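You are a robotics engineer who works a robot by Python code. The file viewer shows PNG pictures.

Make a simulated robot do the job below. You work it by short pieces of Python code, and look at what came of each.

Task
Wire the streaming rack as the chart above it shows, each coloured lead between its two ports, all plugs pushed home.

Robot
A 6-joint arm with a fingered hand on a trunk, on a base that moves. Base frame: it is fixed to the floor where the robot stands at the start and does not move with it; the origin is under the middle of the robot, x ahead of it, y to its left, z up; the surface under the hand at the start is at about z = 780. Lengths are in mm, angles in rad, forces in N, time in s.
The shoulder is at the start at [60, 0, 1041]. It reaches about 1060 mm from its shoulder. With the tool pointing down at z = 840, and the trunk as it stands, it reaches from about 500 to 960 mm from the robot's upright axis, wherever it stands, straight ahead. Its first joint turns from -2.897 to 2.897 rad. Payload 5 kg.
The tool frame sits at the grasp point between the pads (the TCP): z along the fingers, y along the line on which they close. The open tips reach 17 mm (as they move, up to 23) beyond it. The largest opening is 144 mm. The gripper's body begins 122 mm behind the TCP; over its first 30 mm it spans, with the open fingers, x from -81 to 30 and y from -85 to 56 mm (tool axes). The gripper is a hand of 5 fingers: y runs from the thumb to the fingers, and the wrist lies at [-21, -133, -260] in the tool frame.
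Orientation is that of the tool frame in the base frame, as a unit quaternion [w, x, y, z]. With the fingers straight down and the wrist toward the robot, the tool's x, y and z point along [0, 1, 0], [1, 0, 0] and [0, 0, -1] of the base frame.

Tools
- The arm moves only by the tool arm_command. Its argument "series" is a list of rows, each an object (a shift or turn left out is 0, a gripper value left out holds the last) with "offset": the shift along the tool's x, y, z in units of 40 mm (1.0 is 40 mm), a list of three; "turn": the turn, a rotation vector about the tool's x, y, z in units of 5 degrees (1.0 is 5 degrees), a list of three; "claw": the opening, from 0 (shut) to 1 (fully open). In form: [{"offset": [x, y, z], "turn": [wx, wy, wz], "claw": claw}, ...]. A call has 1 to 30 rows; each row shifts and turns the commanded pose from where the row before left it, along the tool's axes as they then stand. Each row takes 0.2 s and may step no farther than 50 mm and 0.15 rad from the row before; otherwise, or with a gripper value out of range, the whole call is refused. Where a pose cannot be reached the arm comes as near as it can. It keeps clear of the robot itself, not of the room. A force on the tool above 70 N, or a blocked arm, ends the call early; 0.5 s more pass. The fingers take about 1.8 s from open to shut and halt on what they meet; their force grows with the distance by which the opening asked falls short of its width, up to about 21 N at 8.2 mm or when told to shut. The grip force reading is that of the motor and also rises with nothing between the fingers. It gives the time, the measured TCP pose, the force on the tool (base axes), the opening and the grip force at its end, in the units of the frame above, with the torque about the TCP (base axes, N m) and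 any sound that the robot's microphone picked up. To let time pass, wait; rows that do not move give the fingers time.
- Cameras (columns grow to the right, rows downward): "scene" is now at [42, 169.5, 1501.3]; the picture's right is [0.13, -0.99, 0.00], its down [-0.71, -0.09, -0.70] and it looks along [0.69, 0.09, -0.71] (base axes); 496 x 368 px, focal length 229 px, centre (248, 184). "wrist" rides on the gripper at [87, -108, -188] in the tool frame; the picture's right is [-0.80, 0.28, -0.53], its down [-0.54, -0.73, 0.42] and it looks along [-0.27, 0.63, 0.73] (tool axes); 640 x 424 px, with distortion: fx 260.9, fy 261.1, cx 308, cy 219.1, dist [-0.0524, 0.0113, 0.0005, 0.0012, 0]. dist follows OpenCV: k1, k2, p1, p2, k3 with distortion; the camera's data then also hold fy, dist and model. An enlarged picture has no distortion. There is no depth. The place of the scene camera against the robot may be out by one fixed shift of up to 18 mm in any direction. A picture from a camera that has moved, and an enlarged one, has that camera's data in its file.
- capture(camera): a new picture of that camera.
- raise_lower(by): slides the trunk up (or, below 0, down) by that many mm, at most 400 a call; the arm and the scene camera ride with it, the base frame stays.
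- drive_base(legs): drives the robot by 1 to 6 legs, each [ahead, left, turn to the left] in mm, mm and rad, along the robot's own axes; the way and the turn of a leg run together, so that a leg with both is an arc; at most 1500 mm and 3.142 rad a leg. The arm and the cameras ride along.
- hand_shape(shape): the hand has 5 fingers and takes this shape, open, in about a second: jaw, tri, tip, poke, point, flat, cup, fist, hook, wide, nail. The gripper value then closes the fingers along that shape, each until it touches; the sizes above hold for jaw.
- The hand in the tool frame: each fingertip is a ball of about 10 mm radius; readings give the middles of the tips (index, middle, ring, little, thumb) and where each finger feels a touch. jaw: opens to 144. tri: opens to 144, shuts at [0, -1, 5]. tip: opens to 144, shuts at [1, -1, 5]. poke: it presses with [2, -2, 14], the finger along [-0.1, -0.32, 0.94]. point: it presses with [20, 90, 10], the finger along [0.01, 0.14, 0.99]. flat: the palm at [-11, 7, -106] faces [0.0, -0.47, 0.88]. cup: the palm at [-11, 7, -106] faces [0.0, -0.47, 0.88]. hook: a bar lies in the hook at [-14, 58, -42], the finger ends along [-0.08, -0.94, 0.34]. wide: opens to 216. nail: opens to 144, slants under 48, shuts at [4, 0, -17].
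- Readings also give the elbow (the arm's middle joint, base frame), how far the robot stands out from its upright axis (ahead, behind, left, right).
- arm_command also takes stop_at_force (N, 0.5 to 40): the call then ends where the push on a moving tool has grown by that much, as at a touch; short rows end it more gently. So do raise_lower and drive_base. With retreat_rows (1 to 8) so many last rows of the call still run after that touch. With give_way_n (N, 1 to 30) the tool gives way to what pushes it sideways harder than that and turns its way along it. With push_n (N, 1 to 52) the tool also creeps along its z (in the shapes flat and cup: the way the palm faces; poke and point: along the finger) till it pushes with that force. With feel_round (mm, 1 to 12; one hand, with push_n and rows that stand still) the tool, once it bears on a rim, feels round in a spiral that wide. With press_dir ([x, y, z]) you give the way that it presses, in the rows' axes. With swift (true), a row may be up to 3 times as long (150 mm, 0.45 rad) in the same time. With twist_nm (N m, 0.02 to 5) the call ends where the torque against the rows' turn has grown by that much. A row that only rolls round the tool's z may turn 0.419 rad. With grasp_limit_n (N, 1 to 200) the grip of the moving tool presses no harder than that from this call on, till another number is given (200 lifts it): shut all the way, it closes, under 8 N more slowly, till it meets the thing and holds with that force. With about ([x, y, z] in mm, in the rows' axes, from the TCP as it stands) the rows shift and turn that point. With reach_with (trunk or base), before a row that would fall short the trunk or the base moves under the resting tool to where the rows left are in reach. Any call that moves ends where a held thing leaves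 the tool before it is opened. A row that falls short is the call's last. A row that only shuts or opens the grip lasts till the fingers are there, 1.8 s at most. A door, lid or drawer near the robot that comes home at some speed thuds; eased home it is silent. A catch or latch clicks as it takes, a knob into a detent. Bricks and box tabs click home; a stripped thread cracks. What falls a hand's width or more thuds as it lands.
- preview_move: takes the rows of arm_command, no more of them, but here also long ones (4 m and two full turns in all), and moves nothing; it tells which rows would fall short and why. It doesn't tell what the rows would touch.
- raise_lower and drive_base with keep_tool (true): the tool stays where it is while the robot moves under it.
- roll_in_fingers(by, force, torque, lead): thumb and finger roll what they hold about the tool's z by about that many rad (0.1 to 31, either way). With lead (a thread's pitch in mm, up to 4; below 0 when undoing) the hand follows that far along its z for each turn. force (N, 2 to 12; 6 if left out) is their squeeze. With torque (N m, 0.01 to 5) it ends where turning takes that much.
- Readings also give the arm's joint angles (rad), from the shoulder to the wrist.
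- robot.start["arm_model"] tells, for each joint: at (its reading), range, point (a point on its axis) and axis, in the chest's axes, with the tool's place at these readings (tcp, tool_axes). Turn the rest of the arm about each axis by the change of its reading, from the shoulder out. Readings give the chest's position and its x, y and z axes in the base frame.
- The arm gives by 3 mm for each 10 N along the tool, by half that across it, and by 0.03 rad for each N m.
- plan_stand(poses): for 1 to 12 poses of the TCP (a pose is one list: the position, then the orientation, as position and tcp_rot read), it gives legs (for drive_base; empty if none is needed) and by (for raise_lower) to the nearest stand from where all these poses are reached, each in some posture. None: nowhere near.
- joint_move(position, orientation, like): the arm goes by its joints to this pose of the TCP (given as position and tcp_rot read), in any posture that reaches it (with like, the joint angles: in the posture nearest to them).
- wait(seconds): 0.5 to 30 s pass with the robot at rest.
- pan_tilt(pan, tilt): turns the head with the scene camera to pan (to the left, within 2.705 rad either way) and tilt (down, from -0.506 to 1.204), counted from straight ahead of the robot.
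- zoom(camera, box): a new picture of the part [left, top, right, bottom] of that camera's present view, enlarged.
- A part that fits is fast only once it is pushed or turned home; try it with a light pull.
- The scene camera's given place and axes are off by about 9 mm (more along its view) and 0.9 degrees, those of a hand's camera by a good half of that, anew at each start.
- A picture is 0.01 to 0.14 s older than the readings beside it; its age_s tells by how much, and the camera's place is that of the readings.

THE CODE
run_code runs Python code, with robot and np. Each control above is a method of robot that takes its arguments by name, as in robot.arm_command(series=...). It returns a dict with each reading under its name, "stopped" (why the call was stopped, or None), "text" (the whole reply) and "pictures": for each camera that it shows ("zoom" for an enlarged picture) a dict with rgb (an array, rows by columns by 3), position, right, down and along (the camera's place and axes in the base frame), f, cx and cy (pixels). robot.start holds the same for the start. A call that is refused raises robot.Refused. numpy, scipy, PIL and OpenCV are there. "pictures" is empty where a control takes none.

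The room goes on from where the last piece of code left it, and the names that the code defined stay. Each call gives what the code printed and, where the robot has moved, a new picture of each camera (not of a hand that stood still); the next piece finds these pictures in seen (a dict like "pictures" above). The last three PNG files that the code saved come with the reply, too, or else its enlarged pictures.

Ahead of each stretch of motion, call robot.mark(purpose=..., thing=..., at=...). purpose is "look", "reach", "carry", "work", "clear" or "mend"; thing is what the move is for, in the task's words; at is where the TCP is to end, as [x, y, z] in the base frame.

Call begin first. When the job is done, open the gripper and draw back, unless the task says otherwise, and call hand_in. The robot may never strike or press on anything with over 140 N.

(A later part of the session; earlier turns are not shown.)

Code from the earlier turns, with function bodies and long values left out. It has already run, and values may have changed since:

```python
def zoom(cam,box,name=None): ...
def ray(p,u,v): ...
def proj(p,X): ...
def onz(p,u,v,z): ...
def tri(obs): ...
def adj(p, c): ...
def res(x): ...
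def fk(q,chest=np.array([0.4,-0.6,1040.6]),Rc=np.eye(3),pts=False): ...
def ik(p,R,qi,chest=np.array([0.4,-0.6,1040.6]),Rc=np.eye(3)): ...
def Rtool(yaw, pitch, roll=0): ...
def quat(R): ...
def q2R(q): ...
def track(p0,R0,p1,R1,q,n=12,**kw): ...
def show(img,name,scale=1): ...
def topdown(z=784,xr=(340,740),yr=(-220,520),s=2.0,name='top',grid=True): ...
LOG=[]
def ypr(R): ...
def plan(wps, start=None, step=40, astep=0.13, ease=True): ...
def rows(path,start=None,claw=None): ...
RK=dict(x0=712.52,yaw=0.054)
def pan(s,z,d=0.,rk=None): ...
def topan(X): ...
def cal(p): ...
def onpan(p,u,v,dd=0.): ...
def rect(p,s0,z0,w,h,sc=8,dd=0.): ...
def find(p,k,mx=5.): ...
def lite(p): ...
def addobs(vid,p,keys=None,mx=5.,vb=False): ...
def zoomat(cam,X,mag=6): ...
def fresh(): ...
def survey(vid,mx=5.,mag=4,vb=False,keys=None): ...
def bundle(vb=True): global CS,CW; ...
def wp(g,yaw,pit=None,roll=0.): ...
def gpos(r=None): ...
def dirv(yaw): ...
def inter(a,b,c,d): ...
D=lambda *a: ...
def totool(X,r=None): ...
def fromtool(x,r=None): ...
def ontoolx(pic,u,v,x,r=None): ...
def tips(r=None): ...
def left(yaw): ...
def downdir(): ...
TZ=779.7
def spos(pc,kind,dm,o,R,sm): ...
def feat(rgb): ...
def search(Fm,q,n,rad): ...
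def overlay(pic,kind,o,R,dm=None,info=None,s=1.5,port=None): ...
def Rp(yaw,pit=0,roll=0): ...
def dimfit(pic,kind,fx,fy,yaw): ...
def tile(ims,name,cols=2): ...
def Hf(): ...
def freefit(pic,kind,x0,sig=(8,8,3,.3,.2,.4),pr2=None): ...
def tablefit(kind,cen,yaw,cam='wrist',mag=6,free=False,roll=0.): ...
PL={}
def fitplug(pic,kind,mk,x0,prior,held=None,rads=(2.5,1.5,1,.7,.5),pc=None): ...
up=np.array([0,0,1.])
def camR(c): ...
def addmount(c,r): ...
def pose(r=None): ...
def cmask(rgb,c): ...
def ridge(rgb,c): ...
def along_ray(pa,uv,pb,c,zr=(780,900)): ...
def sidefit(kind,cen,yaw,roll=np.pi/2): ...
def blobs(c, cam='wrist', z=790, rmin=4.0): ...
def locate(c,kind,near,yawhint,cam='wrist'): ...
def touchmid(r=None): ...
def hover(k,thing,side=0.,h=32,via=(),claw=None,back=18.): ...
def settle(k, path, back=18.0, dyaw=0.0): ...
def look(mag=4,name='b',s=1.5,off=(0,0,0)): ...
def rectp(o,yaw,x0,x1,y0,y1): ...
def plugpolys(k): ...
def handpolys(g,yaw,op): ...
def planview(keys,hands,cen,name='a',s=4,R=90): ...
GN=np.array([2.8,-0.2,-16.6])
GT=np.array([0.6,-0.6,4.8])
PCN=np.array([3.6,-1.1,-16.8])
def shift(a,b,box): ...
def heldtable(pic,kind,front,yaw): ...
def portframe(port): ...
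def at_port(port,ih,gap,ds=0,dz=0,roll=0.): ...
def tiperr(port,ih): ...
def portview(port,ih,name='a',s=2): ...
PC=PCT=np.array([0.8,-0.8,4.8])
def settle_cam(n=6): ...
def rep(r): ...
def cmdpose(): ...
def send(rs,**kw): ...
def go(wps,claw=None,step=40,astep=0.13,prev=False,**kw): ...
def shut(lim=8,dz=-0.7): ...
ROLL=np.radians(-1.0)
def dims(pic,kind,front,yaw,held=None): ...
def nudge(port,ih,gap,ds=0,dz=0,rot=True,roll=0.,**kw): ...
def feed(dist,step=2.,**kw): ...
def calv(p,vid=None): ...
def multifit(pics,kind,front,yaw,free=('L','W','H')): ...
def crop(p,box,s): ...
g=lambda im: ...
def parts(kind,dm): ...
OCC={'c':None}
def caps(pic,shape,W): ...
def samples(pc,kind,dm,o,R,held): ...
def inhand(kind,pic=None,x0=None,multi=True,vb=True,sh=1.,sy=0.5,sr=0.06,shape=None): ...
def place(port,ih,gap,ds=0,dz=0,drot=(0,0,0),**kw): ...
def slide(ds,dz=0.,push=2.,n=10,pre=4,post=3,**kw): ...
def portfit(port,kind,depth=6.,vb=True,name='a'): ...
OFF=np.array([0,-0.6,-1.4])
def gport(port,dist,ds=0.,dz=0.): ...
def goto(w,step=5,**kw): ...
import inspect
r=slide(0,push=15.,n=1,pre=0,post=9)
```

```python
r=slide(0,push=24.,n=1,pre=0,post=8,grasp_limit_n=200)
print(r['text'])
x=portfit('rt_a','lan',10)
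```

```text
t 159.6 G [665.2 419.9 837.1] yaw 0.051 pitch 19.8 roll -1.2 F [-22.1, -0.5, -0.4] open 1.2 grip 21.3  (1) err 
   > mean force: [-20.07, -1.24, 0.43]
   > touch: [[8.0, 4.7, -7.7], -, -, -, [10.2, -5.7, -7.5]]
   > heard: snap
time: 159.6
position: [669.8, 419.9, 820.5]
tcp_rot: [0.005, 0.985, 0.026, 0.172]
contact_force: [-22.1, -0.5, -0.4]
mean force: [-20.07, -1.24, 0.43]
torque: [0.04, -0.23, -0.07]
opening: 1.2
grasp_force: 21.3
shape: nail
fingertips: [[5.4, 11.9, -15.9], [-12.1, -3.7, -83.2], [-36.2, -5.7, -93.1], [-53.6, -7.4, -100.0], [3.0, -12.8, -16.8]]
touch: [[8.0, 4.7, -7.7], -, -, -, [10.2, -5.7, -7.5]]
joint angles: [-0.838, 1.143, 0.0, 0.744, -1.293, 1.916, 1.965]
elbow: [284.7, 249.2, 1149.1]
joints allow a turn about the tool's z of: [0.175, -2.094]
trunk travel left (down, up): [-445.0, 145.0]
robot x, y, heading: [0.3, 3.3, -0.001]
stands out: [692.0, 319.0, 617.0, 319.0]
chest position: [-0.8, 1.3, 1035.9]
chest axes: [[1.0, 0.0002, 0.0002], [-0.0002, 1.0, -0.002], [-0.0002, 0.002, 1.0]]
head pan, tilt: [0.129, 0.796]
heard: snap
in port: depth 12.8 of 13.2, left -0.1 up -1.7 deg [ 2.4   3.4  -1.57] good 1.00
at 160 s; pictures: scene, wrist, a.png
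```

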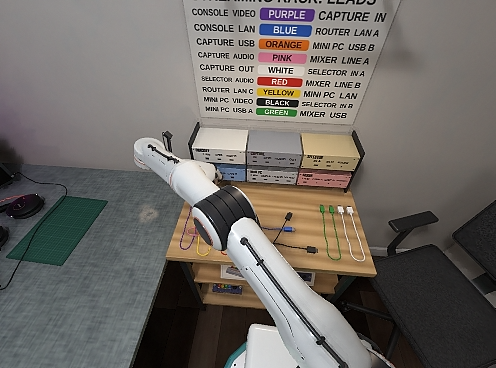

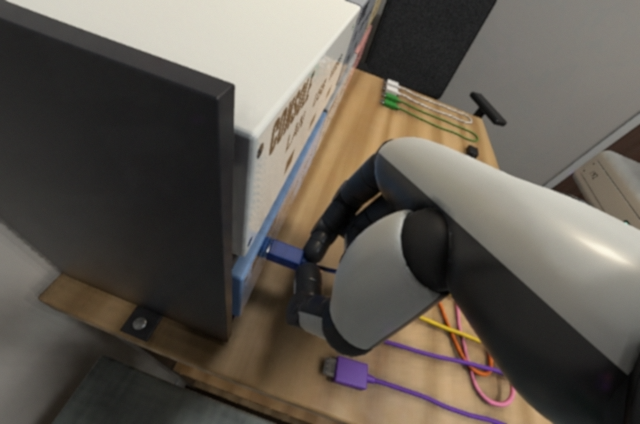

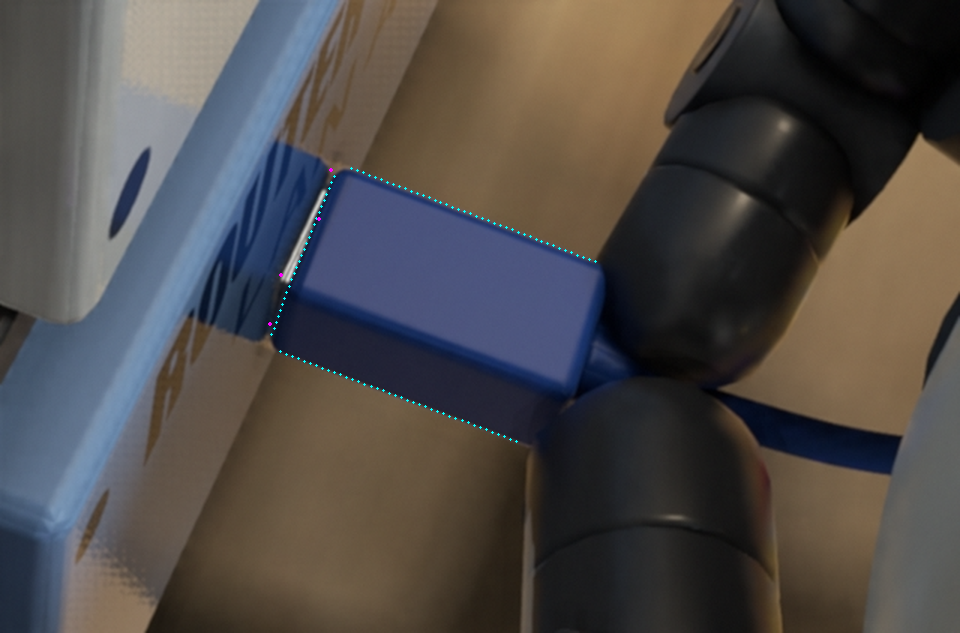

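```python
R=pose()[1]
r=send([{}]*5,push_n=3.,press_dir=[float(a) for a in -R.T@dirv(RK['yaw'])])
x=portfit('rt_a','lan',12)
print('GN',GN,'PCN',PCN,'GT',GT,'PCT',PCT)
for r in LOG:
    if r.get('touch') is not None and r['grasp_force']>2:
        print(r['time'],r['shape'],r['opening'],r['grasp_force'],r['fingertips'][0],r['fingertips'][4],[l for l in r['text'].split('\n') if l.startswith('touch')])
```

```text
t 160.8 G [661.5 415.6 838.2] yaw 0.053 pitch 19.9 roll -1.3 F [3.8, 0.7, -0.2] open 0.2 grip 21.1  (1) err 
   > mean force: [-2.14, 1.85, 0.62]
   > touch: [[7.8, 2.3, -10.5], -, -, -, [7.7, -3.2, -11.2]]
in port: depth 12.5 of 13.2, left -0.9 up -1.3 deg [ 3.39  3.41 -1.38] good 0.99
GN [  2.8  -0.2 -16.6] PCN [  3.6  -1.1 -16.8] GT [ 0.6 -0.6  4.8] PCT [ 0.8 -0.8  4.8]
19.9 tip 7.5 7.6 [1.4, 14.2, 5.6] [0.4, -17.4, 5.0] ['touch: [[1.0, 7.1, 6.8], -, -, -, [-2.4, -10.8, 8.7]]']
21.2 tip 8.1 9.9 [1.4, 14.2, 5.6] [0.3, -17.4, 3.8] ['touch: [[1.0, 7.2, 6.9], -, -, -, [0.6, -7.5, 6.4]]']
24.3 tip 6.7 9.2 [5.2, 13.1, 5.3] [0.8, -15.3, 4.3] ['touch: [[2.7, 7.5, 7.7], -, -, -, [0.5, -7.4, 6.9]]']
36.9 nail 17.2 5.5 [4.2, 15.9, -16.7] [4.2, -21.5, -19.6] ['touch: [[4.1, 8.8, -17.1], -, -, -, [1.3, -17.4, -14.5]]']
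38.1 nail 14.9 2.9 [4.5, 17.1, -15.1] [3.4, -21.1, -17.5] ['touch: [[2.8, 9.2, -15.9], -, -, -, [3.9, -11.0, -16.4]]']
40.6 nail 13.4 6.6 [4.9, 15.0, -15.5] [4.0, -19.4, -17.6] ['touch: [[3.3, 8.8, -16.4], -, -, -, [4.1, -11.2, -17.1]]']
42.7 nail 13.3 6.2 [4.9, 15.0, -15.5] [4.0, -19.4, -17.6] ['touch: [[4.2, 8.8, -15.5], -, -, -, [3.7, -11.2, -16.7]]']
44.6 nail 13.8 7.4 [4.9, 15.0, -15.5] [4.0, -19.4, -17.6] ['touch: [[4.1, 9.2, -15.9], -, -, -, [4.5, -12.0, -17.1]]']
89.8 tip 10.9 4.6 [0.7, 14.2, 5.4] [-0.5, -19.1, 6.0] ['touch: [[1.5, 6.1, 5.8], -, -, -, [-5.1, -16.3, 12.7]]']
90.9 tip 8.5 2.7 [1.0, 15.3, 6.0] [0.6, -16.7, 5.0] ['touch: [[0.9, 6.5, 6.5], -, -, -, [0.8, -8.2, 5.2]]']
94.0 tip 8.7 3.0 [1.0, 15.3, 6.0] [0.6, -16.7, 5.0] ['touch: [[0.6, 6.1, 7.1], -, -, -, [0.5, -7.5, 6.1]]']
97.1 tip 7.8 2.9 [1.0, 15.3, 6.0] [0.8, -17.3, 4.9] ['touch: [[-0.1, 7.1, 8.0], -, -, -, [0.2, -7.0, 6.2]]']
99.0 tip 8.1 2.7 [1.4, 13.7, 6.1] [-0.1, -17.2, 5.2] ['touch: [[1.4, 6.9, 6.7], -, -, -, [0.4, -8.2, 6.2]]']
113.5 nail 3.6 3.3 [4.4, 9.3, -17.1] [2.9, -14.6, -19.2] ['touch: [[5.8, 1.1, -13.4], -, -, -, -]']
114.9 nail 1.2 3.1 [4.5, 8.4, -16.2] [3.0, -13.1, -17.8] ['touch: [[3.9, 0.3, -12.4], -, -, -, [4.8, -4.6, -11.1]]']
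119.4 nail 12.3 2.1 [3.6, 14.8, -15.1] [3.2, -18.9, -17.8] ['touch: [[1.5, 7.5, -12.3], -, -, -, [0.8, -11.8, -13.5]]']
122.5 nail 9.2 3.9 [4.1, 13.8, -14.4] [2.9, -18.9, -18.5] ['touch: [[4.1, 6.6, -15.7], -, -, -, [3.0, -9.5, -17.7]]']
126.0 nail 9.7 3.6 [4.1, 13.8, -14.4] [2.9, -18.9, -18.5] ['touch: [[3.7, 6.2, -15.5], -, -, -, [3.4, -8.9, -18.1]]']
128.6 nail 9.1 3.2 [4.5, 13.4, -15.9] [2.5, -19.0, -18.1] ['touch: [[3.4, 5.4, -16.6], -, -, -, [5.5, -10.1, -15.1]]']
132.1 nail 8.4 5.9 [5.2, 13.1, -16.2] [3.7, -18.2, -18.2] ['touch: [[4.2, 4.6, -16.4], -, -, -, [4.6, -11.3, -15.8]]']
133.3 nail 8.5 6.2 [5.2, 13.1, -16.2] [3.7, -18.2, -18.2] ['touch: [[3.6, 5.6, -15.7], -, -, -, [3.8, -9.1, -14.2]]']
137.2 nail 8.2 12.1 [5.0, 13.1, -15.1] [3.1, -18.1, -18.5] ['touch: [[3.7, 6.1, -15.9], -, -, -, [4.2, -10.3, -14.1]]']
139.9 nail 8.6 14.5 [3.4, 14.0, -15.8] [3.9, -17.5, -18.7] ['touch: [[2.5, 5.1, -14.1], -, -, -, [1.0, -9.2, -11.2]]']
142.3 nail 8.5 13.8 [3.4, 14.0, -15.8] [3.3, -16.4, -17.6] ['touch: [[2.3, 5.7, -14.4], -, -, -, [0.5, -9.4, -11.3]]']
144.5 nail 8.1 21.1 [3.8, 14.2, -15.1] [3.3, -16.4, -17.6] ['touch: [[0.8, 5.8, -11.9], -, -, -, [-1.0, -8.4, -9.5]]']
147.0 nail 8.1 20.6 [3.7, 12.8, -15.1] [1.4, -17.6, -18.0] ['touch: [[0.8, 6.5, -11.3], -, -, -, [-1.7, -9.1, -10.2]]']
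153.1 nail 2.3 12.1 [5.1, 11.1, -16.0] [2.9, -12.9, -17.1] ['touch: [[5.5, 4.7, -11.9], -, -, -, [10.0, -6.2, -6.8]]']
155.4 nail 2.4 12.4 [5.4, 11.9, -15.9] [3.1, -12.0, -18.5] ['touch: [[6.8, 4.7, -9.0], -, -, -, [8.9, -6.1, -6.4]]']
157.6 nail 2.4 11.3 [5.4, 11.9, -15.9] [3.1, -12.0, -18.5] ['touch: [[8.5, 4.8, -8.9], -, -, -, [9.2, -5.9, -7.5]]']
159.6 nail 1.2 21.3 [5.4, 11.9, -15.9] [3.0, -12.8, -16.8] ['touch: [[8.0, 4.7, -7.7], -, -, -, [10.2, -5.7, -7.5]]']
160.8 nail 0.2 21.1 [4.9, 9.9, -17.0] [3.2, -9.7, -17.6] ['touch: [[7.8, 2.3, -10.5], -, -, -, [7.7, -3.2, -11.2]]']
at 161 s; pictures: scene, wrist, a.png
```

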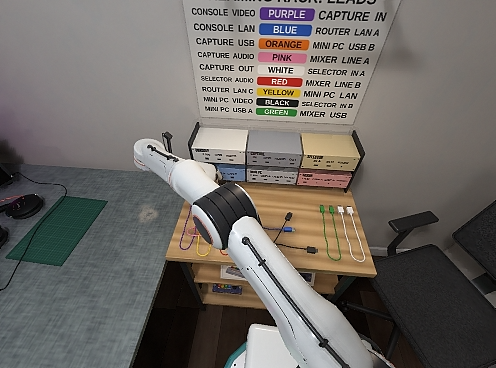

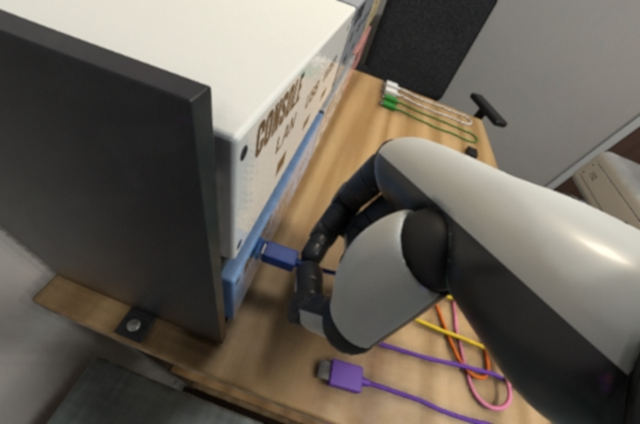

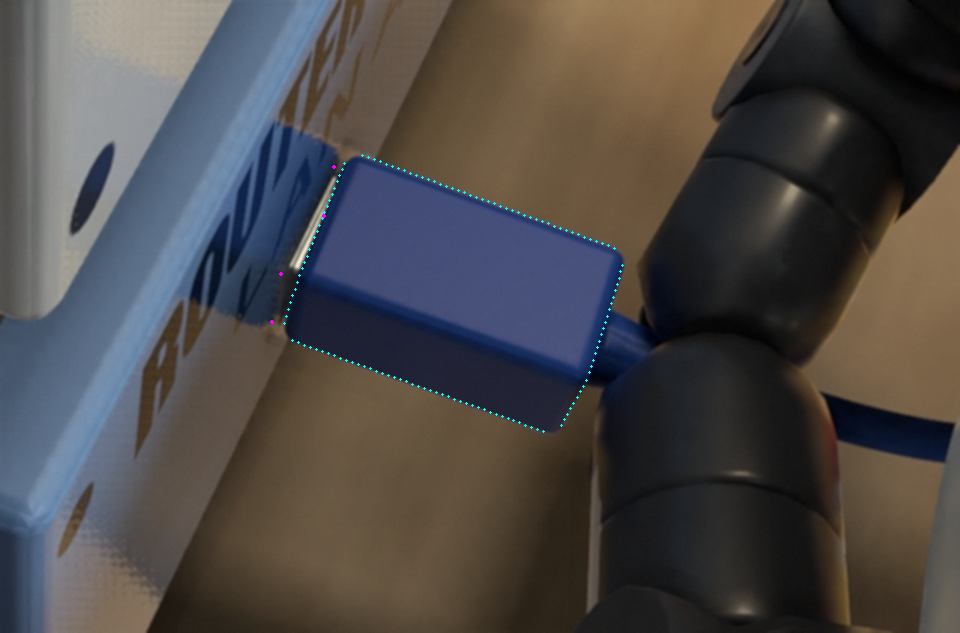

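```python
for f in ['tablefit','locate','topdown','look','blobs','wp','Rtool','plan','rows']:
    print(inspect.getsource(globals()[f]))
fresh()
im=topdown()
print(type(im))
print(PL.keys())
```

```text
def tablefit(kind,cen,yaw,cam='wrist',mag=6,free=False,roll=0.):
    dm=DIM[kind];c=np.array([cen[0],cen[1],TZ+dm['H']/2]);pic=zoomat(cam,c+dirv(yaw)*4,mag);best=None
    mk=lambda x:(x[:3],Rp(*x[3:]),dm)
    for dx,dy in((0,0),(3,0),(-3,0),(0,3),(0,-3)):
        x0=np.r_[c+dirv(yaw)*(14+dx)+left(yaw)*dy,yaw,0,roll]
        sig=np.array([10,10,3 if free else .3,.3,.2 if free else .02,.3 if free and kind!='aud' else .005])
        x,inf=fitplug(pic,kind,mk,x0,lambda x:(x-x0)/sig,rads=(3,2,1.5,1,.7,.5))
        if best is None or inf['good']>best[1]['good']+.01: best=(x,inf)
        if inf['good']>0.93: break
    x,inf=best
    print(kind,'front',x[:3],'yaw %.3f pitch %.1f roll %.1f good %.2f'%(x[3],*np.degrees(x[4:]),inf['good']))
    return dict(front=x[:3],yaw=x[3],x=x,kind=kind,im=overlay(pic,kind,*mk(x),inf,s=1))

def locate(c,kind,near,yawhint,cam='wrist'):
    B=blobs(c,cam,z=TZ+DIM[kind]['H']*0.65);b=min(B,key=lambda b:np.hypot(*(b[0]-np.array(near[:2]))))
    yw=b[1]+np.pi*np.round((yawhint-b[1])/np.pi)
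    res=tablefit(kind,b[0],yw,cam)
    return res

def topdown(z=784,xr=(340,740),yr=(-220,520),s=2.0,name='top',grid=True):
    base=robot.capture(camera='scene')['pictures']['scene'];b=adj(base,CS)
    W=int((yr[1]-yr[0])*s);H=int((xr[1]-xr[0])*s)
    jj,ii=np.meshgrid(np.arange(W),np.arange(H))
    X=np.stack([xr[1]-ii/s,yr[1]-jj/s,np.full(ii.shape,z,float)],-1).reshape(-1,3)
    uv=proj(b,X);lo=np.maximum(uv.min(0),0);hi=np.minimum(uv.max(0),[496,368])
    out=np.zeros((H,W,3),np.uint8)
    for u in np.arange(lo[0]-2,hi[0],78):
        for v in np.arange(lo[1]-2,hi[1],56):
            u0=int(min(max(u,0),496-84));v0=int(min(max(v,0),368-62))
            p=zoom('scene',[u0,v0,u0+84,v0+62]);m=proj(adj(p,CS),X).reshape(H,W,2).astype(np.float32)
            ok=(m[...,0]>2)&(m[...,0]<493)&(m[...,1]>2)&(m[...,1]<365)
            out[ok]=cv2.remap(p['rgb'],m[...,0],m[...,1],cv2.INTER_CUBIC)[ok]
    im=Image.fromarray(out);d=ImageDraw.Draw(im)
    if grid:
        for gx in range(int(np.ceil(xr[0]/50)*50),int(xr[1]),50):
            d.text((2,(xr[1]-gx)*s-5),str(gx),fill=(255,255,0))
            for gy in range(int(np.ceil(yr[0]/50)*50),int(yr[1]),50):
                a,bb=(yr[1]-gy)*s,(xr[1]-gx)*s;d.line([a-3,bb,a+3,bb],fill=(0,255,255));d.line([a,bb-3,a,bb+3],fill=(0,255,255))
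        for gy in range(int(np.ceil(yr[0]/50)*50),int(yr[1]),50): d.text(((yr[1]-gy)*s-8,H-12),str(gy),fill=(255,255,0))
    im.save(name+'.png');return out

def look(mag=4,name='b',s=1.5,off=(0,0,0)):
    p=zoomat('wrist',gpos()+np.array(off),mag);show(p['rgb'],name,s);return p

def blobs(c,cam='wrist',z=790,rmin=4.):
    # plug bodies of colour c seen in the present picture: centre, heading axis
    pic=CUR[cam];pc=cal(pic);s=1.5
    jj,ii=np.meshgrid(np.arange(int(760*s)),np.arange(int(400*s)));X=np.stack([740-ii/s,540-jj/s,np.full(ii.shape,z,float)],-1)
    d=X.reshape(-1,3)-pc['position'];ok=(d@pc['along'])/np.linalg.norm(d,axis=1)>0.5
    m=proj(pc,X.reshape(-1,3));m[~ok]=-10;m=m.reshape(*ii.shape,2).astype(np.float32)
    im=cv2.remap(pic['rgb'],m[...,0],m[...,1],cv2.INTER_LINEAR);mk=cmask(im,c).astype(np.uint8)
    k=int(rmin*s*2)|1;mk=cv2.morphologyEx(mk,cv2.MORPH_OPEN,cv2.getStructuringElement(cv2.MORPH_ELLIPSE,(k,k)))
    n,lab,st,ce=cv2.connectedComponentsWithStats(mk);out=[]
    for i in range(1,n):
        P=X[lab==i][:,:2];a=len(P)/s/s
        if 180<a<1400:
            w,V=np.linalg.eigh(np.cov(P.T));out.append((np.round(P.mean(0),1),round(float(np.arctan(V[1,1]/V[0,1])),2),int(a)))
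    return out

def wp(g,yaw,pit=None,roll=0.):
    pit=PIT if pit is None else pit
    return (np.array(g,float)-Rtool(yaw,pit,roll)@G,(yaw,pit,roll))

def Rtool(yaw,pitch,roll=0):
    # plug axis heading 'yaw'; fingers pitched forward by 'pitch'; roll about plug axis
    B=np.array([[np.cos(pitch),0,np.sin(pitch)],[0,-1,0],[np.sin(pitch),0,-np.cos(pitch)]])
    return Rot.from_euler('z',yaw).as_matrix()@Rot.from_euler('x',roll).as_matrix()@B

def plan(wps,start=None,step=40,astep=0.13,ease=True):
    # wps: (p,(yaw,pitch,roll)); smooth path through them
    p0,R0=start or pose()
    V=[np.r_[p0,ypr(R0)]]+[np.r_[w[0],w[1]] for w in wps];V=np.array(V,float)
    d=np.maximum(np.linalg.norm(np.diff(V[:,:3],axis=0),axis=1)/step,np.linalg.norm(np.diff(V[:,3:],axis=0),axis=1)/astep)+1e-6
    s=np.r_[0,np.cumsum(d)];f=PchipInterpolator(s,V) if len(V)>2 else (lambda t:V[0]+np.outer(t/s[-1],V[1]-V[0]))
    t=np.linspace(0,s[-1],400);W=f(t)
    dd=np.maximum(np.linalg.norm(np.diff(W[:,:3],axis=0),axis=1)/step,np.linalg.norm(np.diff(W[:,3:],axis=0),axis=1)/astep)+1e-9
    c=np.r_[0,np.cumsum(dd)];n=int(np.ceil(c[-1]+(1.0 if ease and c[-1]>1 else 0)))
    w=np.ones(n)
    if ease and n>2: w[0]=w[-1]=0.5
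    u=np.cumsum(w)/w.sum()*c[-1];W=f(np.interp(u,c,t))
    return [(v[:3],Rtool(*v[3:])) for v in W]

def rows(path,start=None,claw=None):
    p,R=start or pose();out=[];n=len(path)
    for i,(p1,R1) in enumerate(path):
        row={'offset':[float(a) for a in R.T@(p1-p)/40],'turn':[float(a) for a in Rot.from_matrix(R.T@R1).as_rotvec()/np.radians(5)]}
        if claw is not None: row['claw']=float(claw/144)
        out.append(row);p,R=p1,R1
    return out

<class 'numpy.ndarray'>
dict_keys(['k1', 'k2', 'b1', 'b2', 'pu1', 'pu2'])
at 161 s; pictures: top.png
```

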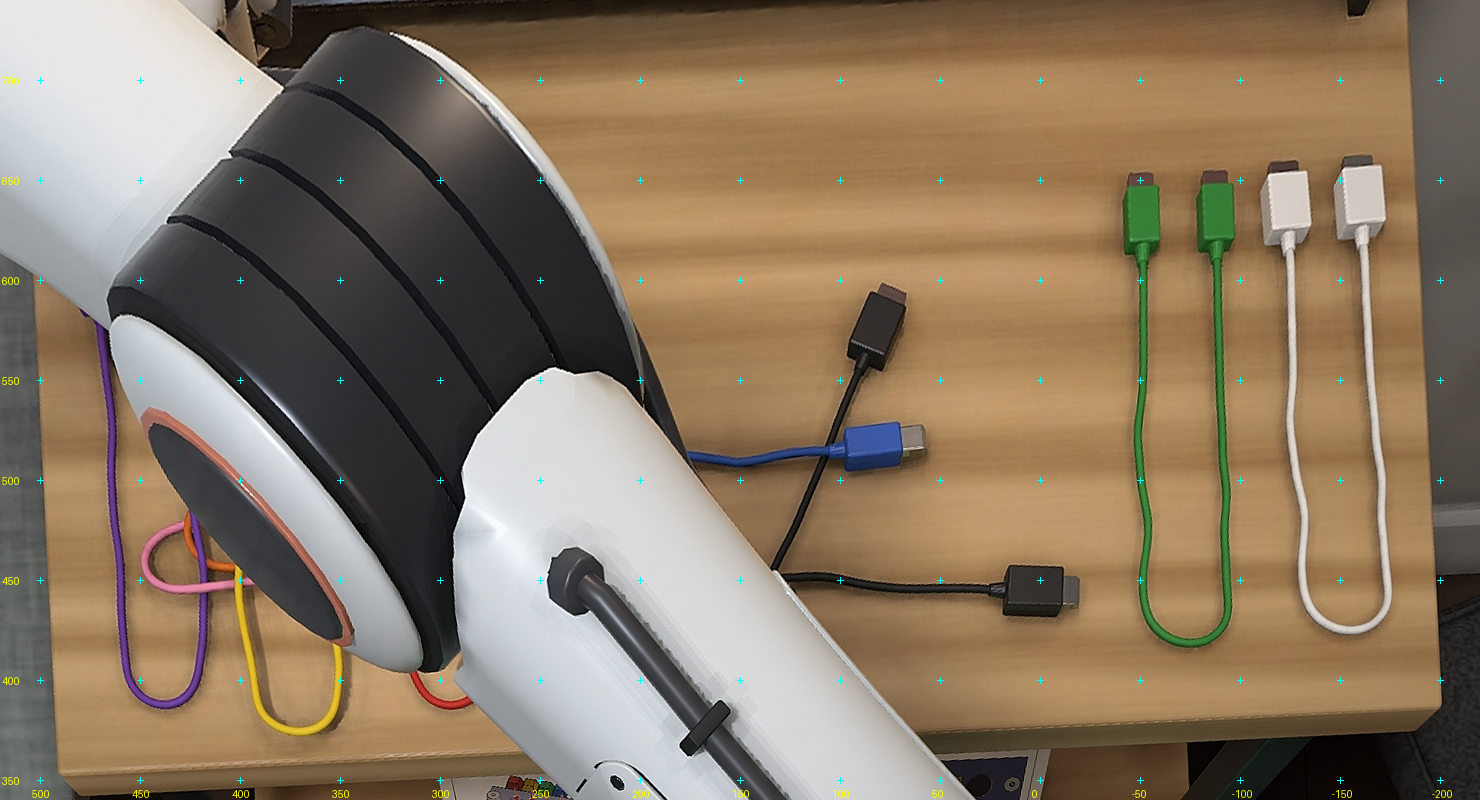

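```python
PL['b2']=k=tablefit('lan',(516,84),-1.47,'scene')
PL['k2']=tablefit('hdmi',(576,81),-0.38,'scene')
show(np.array(k['im']),'a',1)
g0=gpos();g=k['front']-18*dirv(k['yaw']);g[2]=TZ
for yw in (-1.2,-1.3,-1.4):
    go([wp(g0+[-14,0,26],0.05,roll=ROLL),wp([585,290,885],-0.45,roll=ROLL),wp(g+up*34,yw,roll=ROLL),wp(g+[-15,0,12],yw,roll=ROLL)],prev=True)
```

```text
lan front [516.4   70.84 786.3 ] yaw -1.476 pitch -0.6 roll 0.1 good 0.70
hdmi front [586.18  76.85 785.65] yaw -0.402 pitch -0.2 roll 0.1 good 0.70
13 every row is in reach
14 every row is in reach
15 every row is in reach
at 161 s; pictures: scene, wrist, a.png
```

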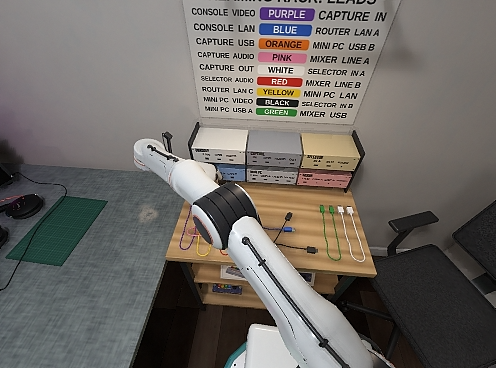

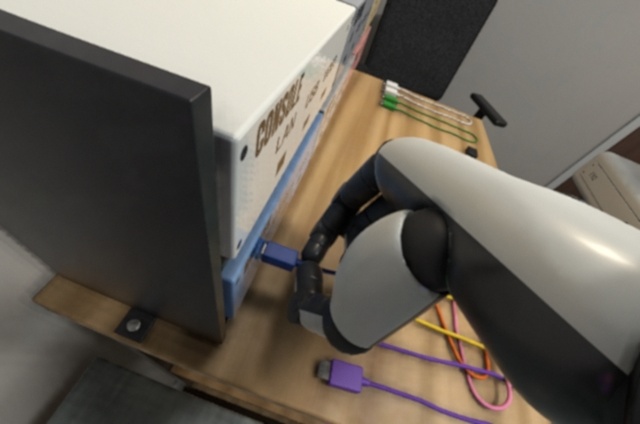

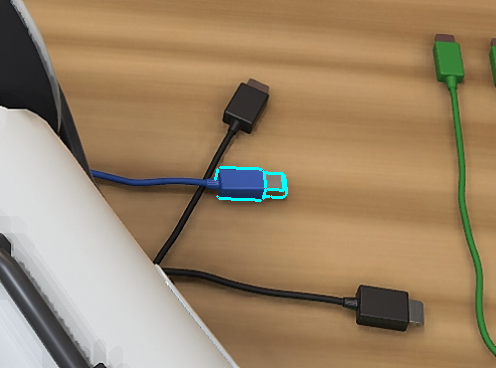

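```python
g0=gpos()
robot.mark(purpose='clear',thing='blue lead plug in the router',at=[float(a) for a in wp(g0+[-14,0,26],0.05)[0]])
send([{'claw':14/144}],grasp_limit_n=14)
robot.mark(purpose='reach',thing='other plug of the blue lead',at=[float(g[0]),float(g[1]),775.])
r=go([wp(g0+[-12,0,26],0.05,roll=ROLL),wp([585,290,885],-0.5,roll=ROLL),wp(g+up*34,-1.3,roll=ROLL)],claw=27,step=38)
fresh()
PL['b2']=k=tablefit('lan',k['front']-14*dirv(k['yaw']),k['yaw'])
show(np.array(k['im']),'a',1.2)
look(2.2,'b',1.5)
topdown();
```

```text
t 162.7 G [661.6 415.7 837.8] yaw 0.053 pitch 19.9 roll -1.3 F [0.3, -0.6, 0.2] open 15.0 grip 0.1  (1) err [ 0.   0.1 -0.4]
   > mean force: [0.62, 0.09, 0.13]
t 166.4 G [513.1  93.4 811.3] yaw -1.300 pitch 19.9 roll -0.9 F [0.0, 0.9, 0.5] open 26.4 grip 0.1  (1) err [-1.5  4.7 -2.4]
lan front [516.53  71.37 786.19] yaw -1.455 pitch 0.1 roll 0.0 good 0.84
at 166 s; pictures: scene, wrist, a.png, b.png, top.png
```

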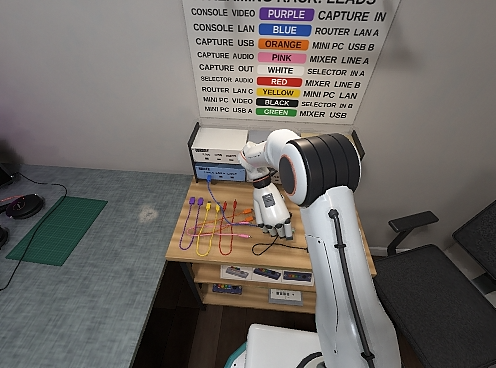

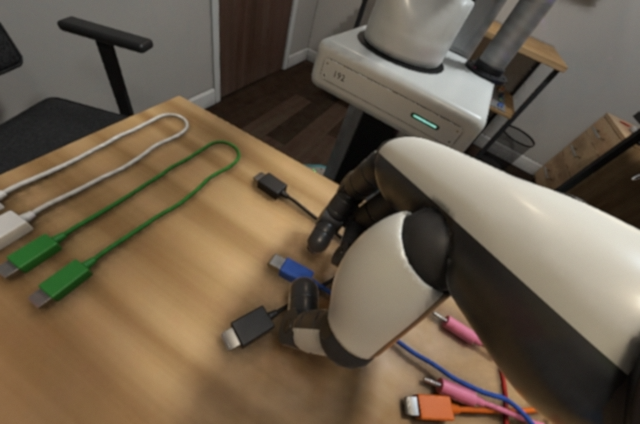

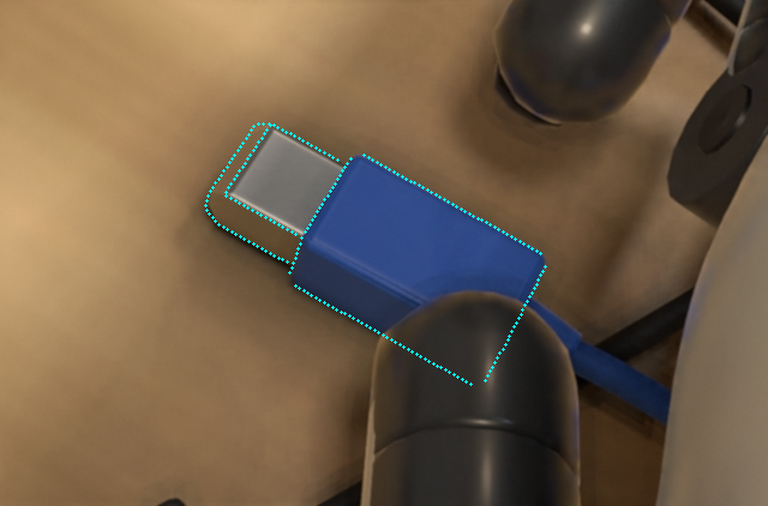

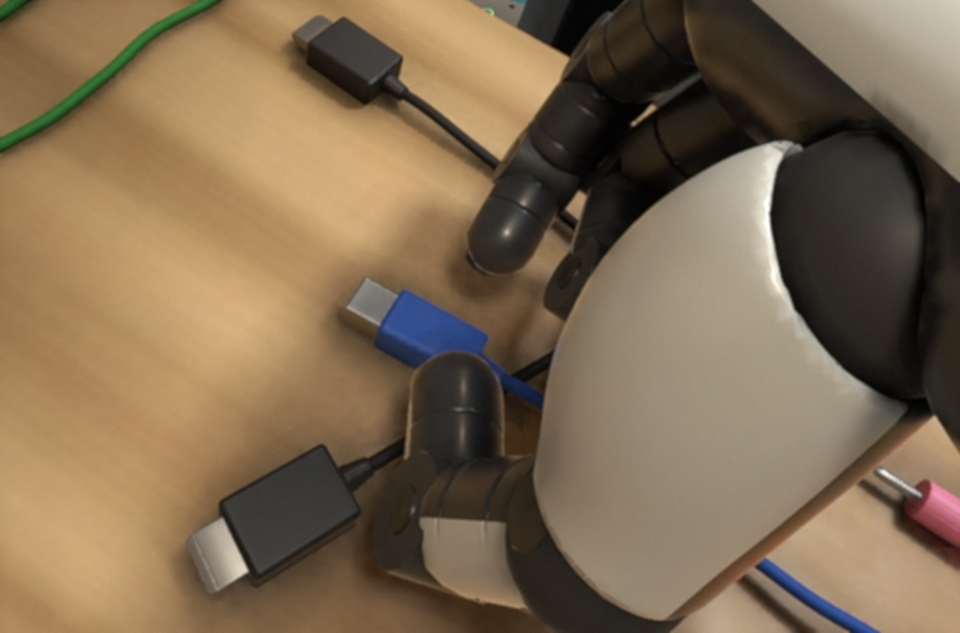

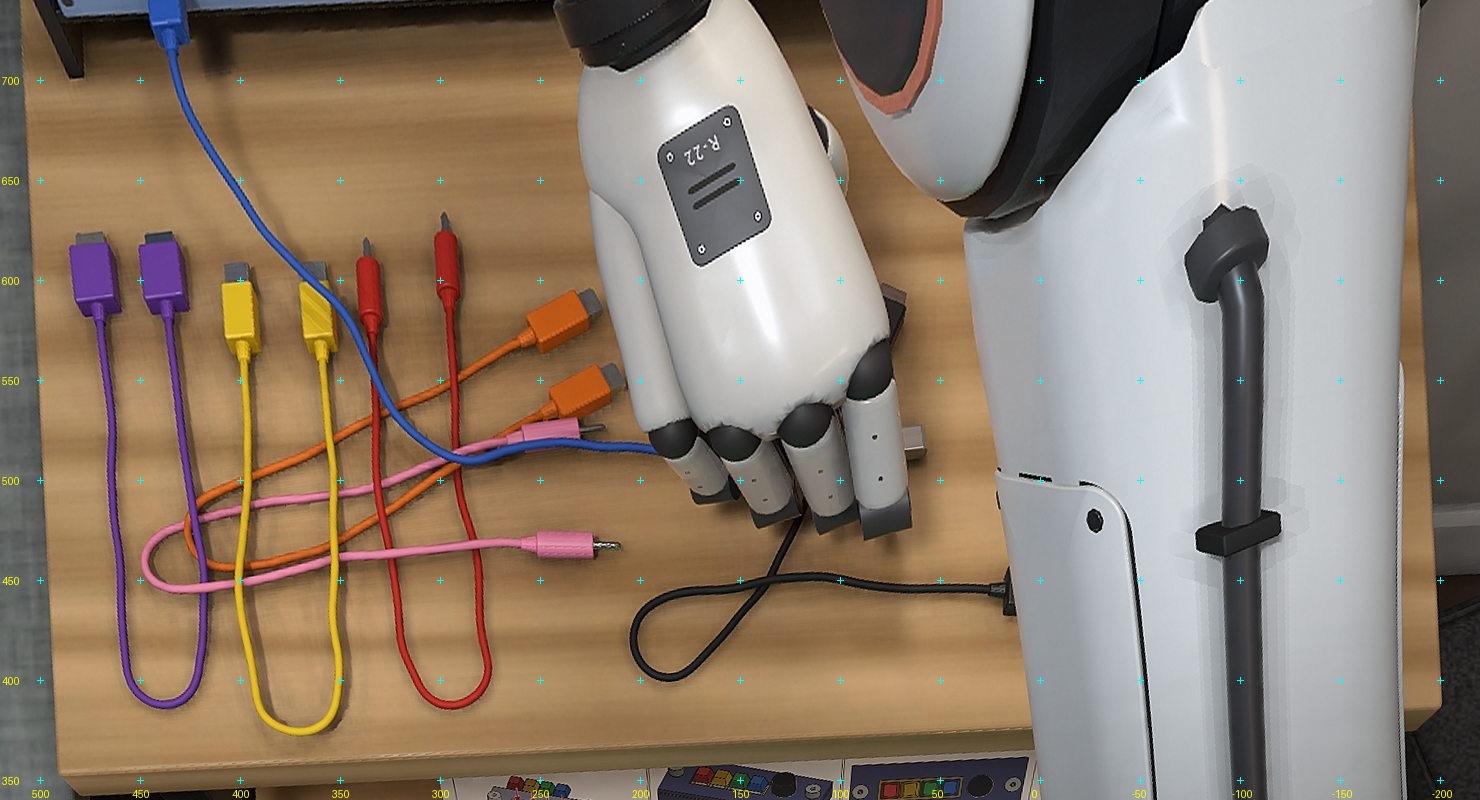

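```python
def down(k,yawh=None,side=0.,back=18.,hs=18.,roll=None,f=2.0):
    yaw=k['yaw'];yawh=yaw if yawh is None else yawh;roll=ROLL if roll is None else roll
    g=k['front']-back*dirv(yaw);g[2]=TZ;L=left(yawh)
    W=[wp(g+up*(hs+1),yawh,roll=roll)]
    if side: W+=[wp(g+L*side*0.85+up*hs,yawh,roll=roll),wp(g+L*side+up*(hs-3),yawh,roll=roll)]
    W+=[wp(g+L*side+up*7,yawh,roll=roll)]
    r=goto(W,step=4.5,stop_at_force=f)
    print('height',round(gpos()[2]-TZ,1));return r
r=down(k,-1.33,side=-16)
fresh();look(4,'b',1.3)
```

```text
t 169.0 G [499.7  83.8 792.4] yaw -1.331 pitch 20.0 roll -0.8 F [-0.2, 0.6, 2.0] open 27.4 grip 0.0 STOP (1) err 
   > touch: [-, -, -, -, [-1.8, -16.4, -7.7]]
   > stopped in row 10: the force on the tool changed by as much as was asked
height 12.7
at 169 s; pictures: scene, wrist, b.png
```

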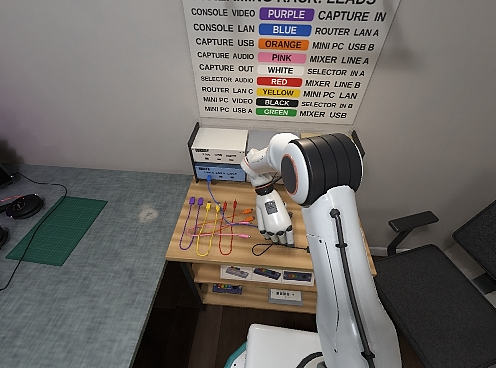

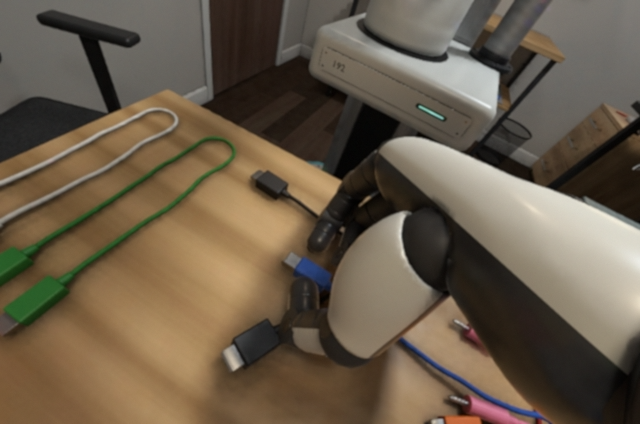

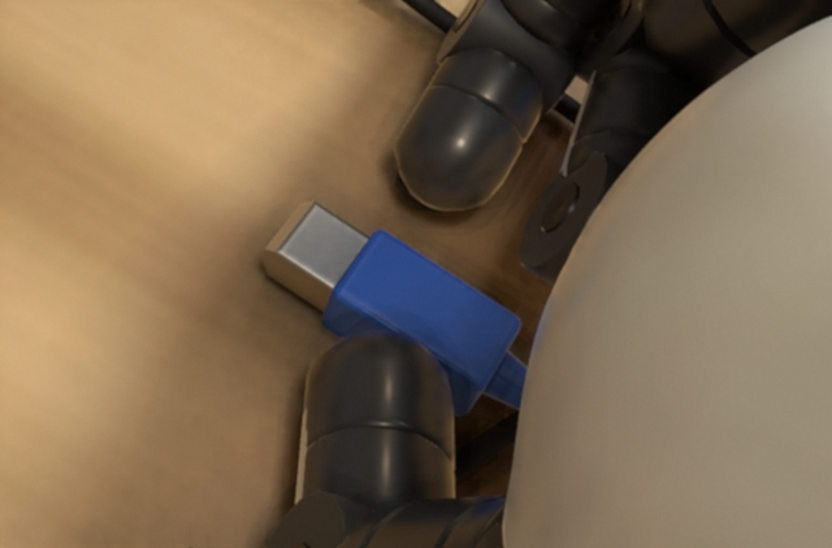

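```python
def rel(k):
    d=gpos()-k['front'];print('G vs plug: back %.1f left %.1f'%(-d@dirv(k['yaw']),d@left(k['yaw'])),'dyaw %.3f'%(ypr(pose()[1])[0]-k['yaw']))
OCC['c']=None
k=tablefit('lan',(505,85),-1.6);rel(k);show(np.array(k['im']),'a',1.2)
```

```text
lan front [504.09  74.62 786.4 ] yaw -1.570 pitch -0.2 roll 0.0 good 0.88
G vs plug: back 9.2 left -4.4 dyaw 0.239
at 169 s; pictures: a.png
```

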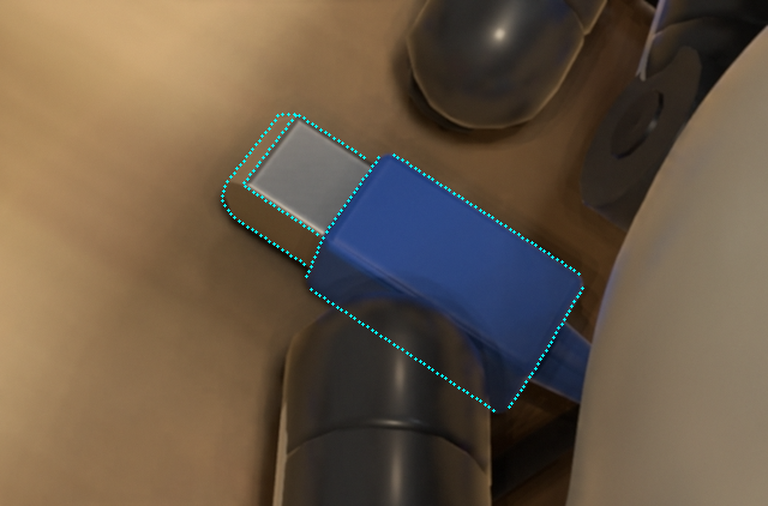

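```python
g=k['front']-18.5*dirv(k['yaw'])-4.2*left(k['yaw']);g[2]=gpos()[2]-0.5
goto(wp(g,-1.42,roll=ROLL),step=5)
p,R=pose()
r=send([{'offset':[float(a) for a in R.T@np.array([0,0,-0.7])/40],'claw':0.0},{'claw':0.0}],grasp_limit_n=10)
print(r['fingertips'])
fresh()
ih=inhand('lan',x0=[-18.6,-0.3,5.5,0,0,0.017]);show(np.array(ih['im']),'a',1.2)
```

```text
t 170.1 G [497.   92.4 792.8] yaw -1.422 pitch 20.0 roll -1.2 F [1.0, -0.9, 2.3] open 27.5 grip 0.0  (2) err [-3.  -0.7  0.9]
   > touch: [-, -, -, -, [-2.1, -19.2, -6.6]]
t 172.3 G [497.5  92.3 792.2] yaw -1.420 pitch 20.0 roll -1.1 F [1.0, 1.0, 1.9] open 9.1 grip 10.0  (1) err [-2.4 -0.8  1. ]
   > touch: [[4.9, 6.2, -16.3], -, -, -, [1.4, -11.4, -15.2]]
[[3.8, 12.3, -17.1], [-12.1, -5.9, -78.3], [-35.1, -9.5, -89.2], [-50.8, -8.6, -97.4], [3.6, -17.6, -18.9]]
inhand [-11.39  -0.23   5.38] deg [-2.16  3.67  2.18] good 0.60
at 172 s; pictures: scene, wrist, a.png
```

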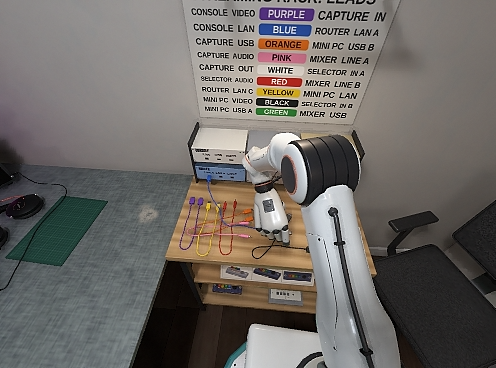

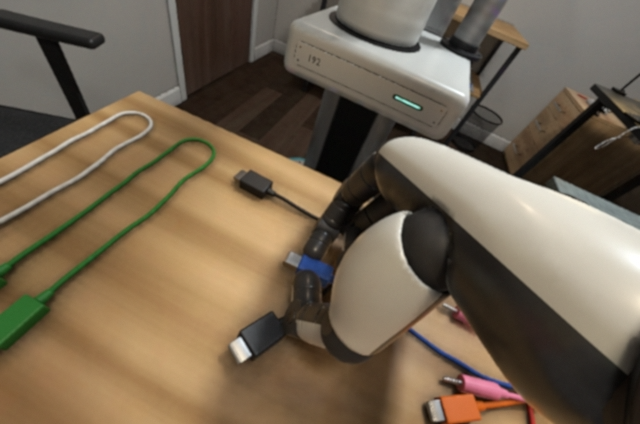

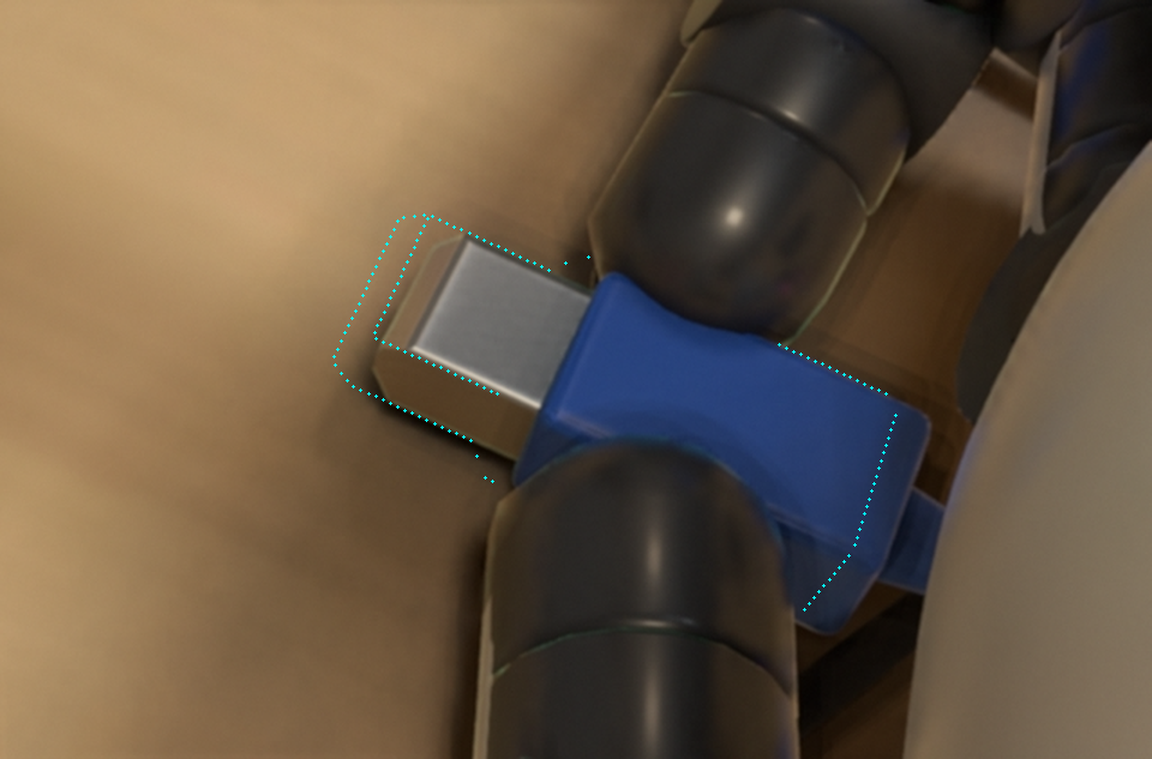

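```python
robot.mark(purpose='mend',thing='grip on the blue plug',at=[float(a) for a in pose()[0]-dirv(-1.42)*10])
p,R=pose();v=lambda d:[float(a) for a in R.T@np.array(d)/40]
d=-dirv(-1.42)*5.2
r=send([{'offset':v([0,0,1.5]),'claw':26/144},{'claw':26/144},{'offset':v(d)},{'offset':v(d)}])
fresh()
k=tablefit('lan',(496,97),-1.45);rel(k);show(np.array(k['im']),'a',1.2)
```

```text
t 173.6 G [496.8 103.2 792.7] yaw -1.419 pitch 19.9 roll -1.2 F [0.7, -0.2, 0.7] open 28.0 grip 0.1  (2) err [-1.6 -0.2  0. ]
lan front [496.35  90.46 786.29] yaw -1.550 pitch -0.5 roll 0.0 good 0.49
G vs plug: back 12.7 left 0.7 dyaw 0.131
at 174 s; pictures: scene, wrist, a.png
```

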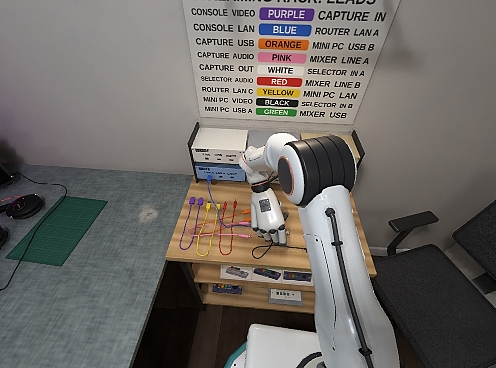

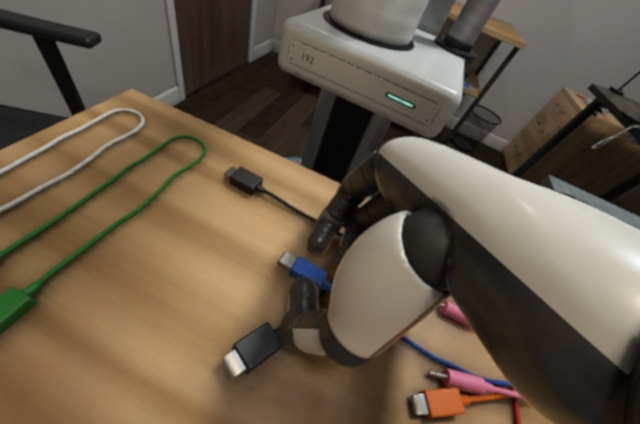

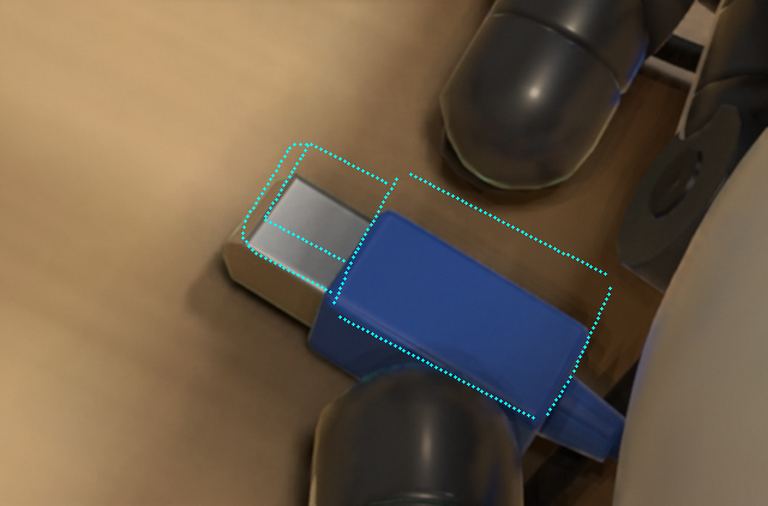

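```python
k=tablefit('lan',(502.5,104),-1.52);rel(k)
p,R=pose();v=lambda d:[float(a) for a in R.T@np.array(d)/40]
r=send([{'offset':v(-dirv(-1.42)*3+left(-1.42)*1.5)},{'offset':v([0,0,-1.6]),'claw':0.0},{'claw':0.0}],grasp_limit_n=10)
fresh()
ih=inhand('lan',x0=[-14,-0.3,5.5,0,0,0.017]);show(np.array(ih['im']),'a',1.2)
```

```text
lan front [501.57  90.49 786.18] yaw -1.638 pitch -1.4 roll 0.1 good 0.88
G vs plug: back 12.3 left -5.6 dyaw 0.219
t 175.1 G [499.2 108.6 792.9] yaw -1.419 pitch 19.9 roll -1.1 F [1.6, 0.1, 4.8] open 12.4 grip 6.2  (1) err [-0.1  2.   1.8]
   > touch: [[3.6, 7.7, -12.7], -, -, -, [-1.0, -13.9, -11.2]]
inhand [-14.53  -0.21   5.5 ] deg [-11.57  -2.21   3.24] good 0.99
at 175 s; pictures: scene, wrist, a.png
```

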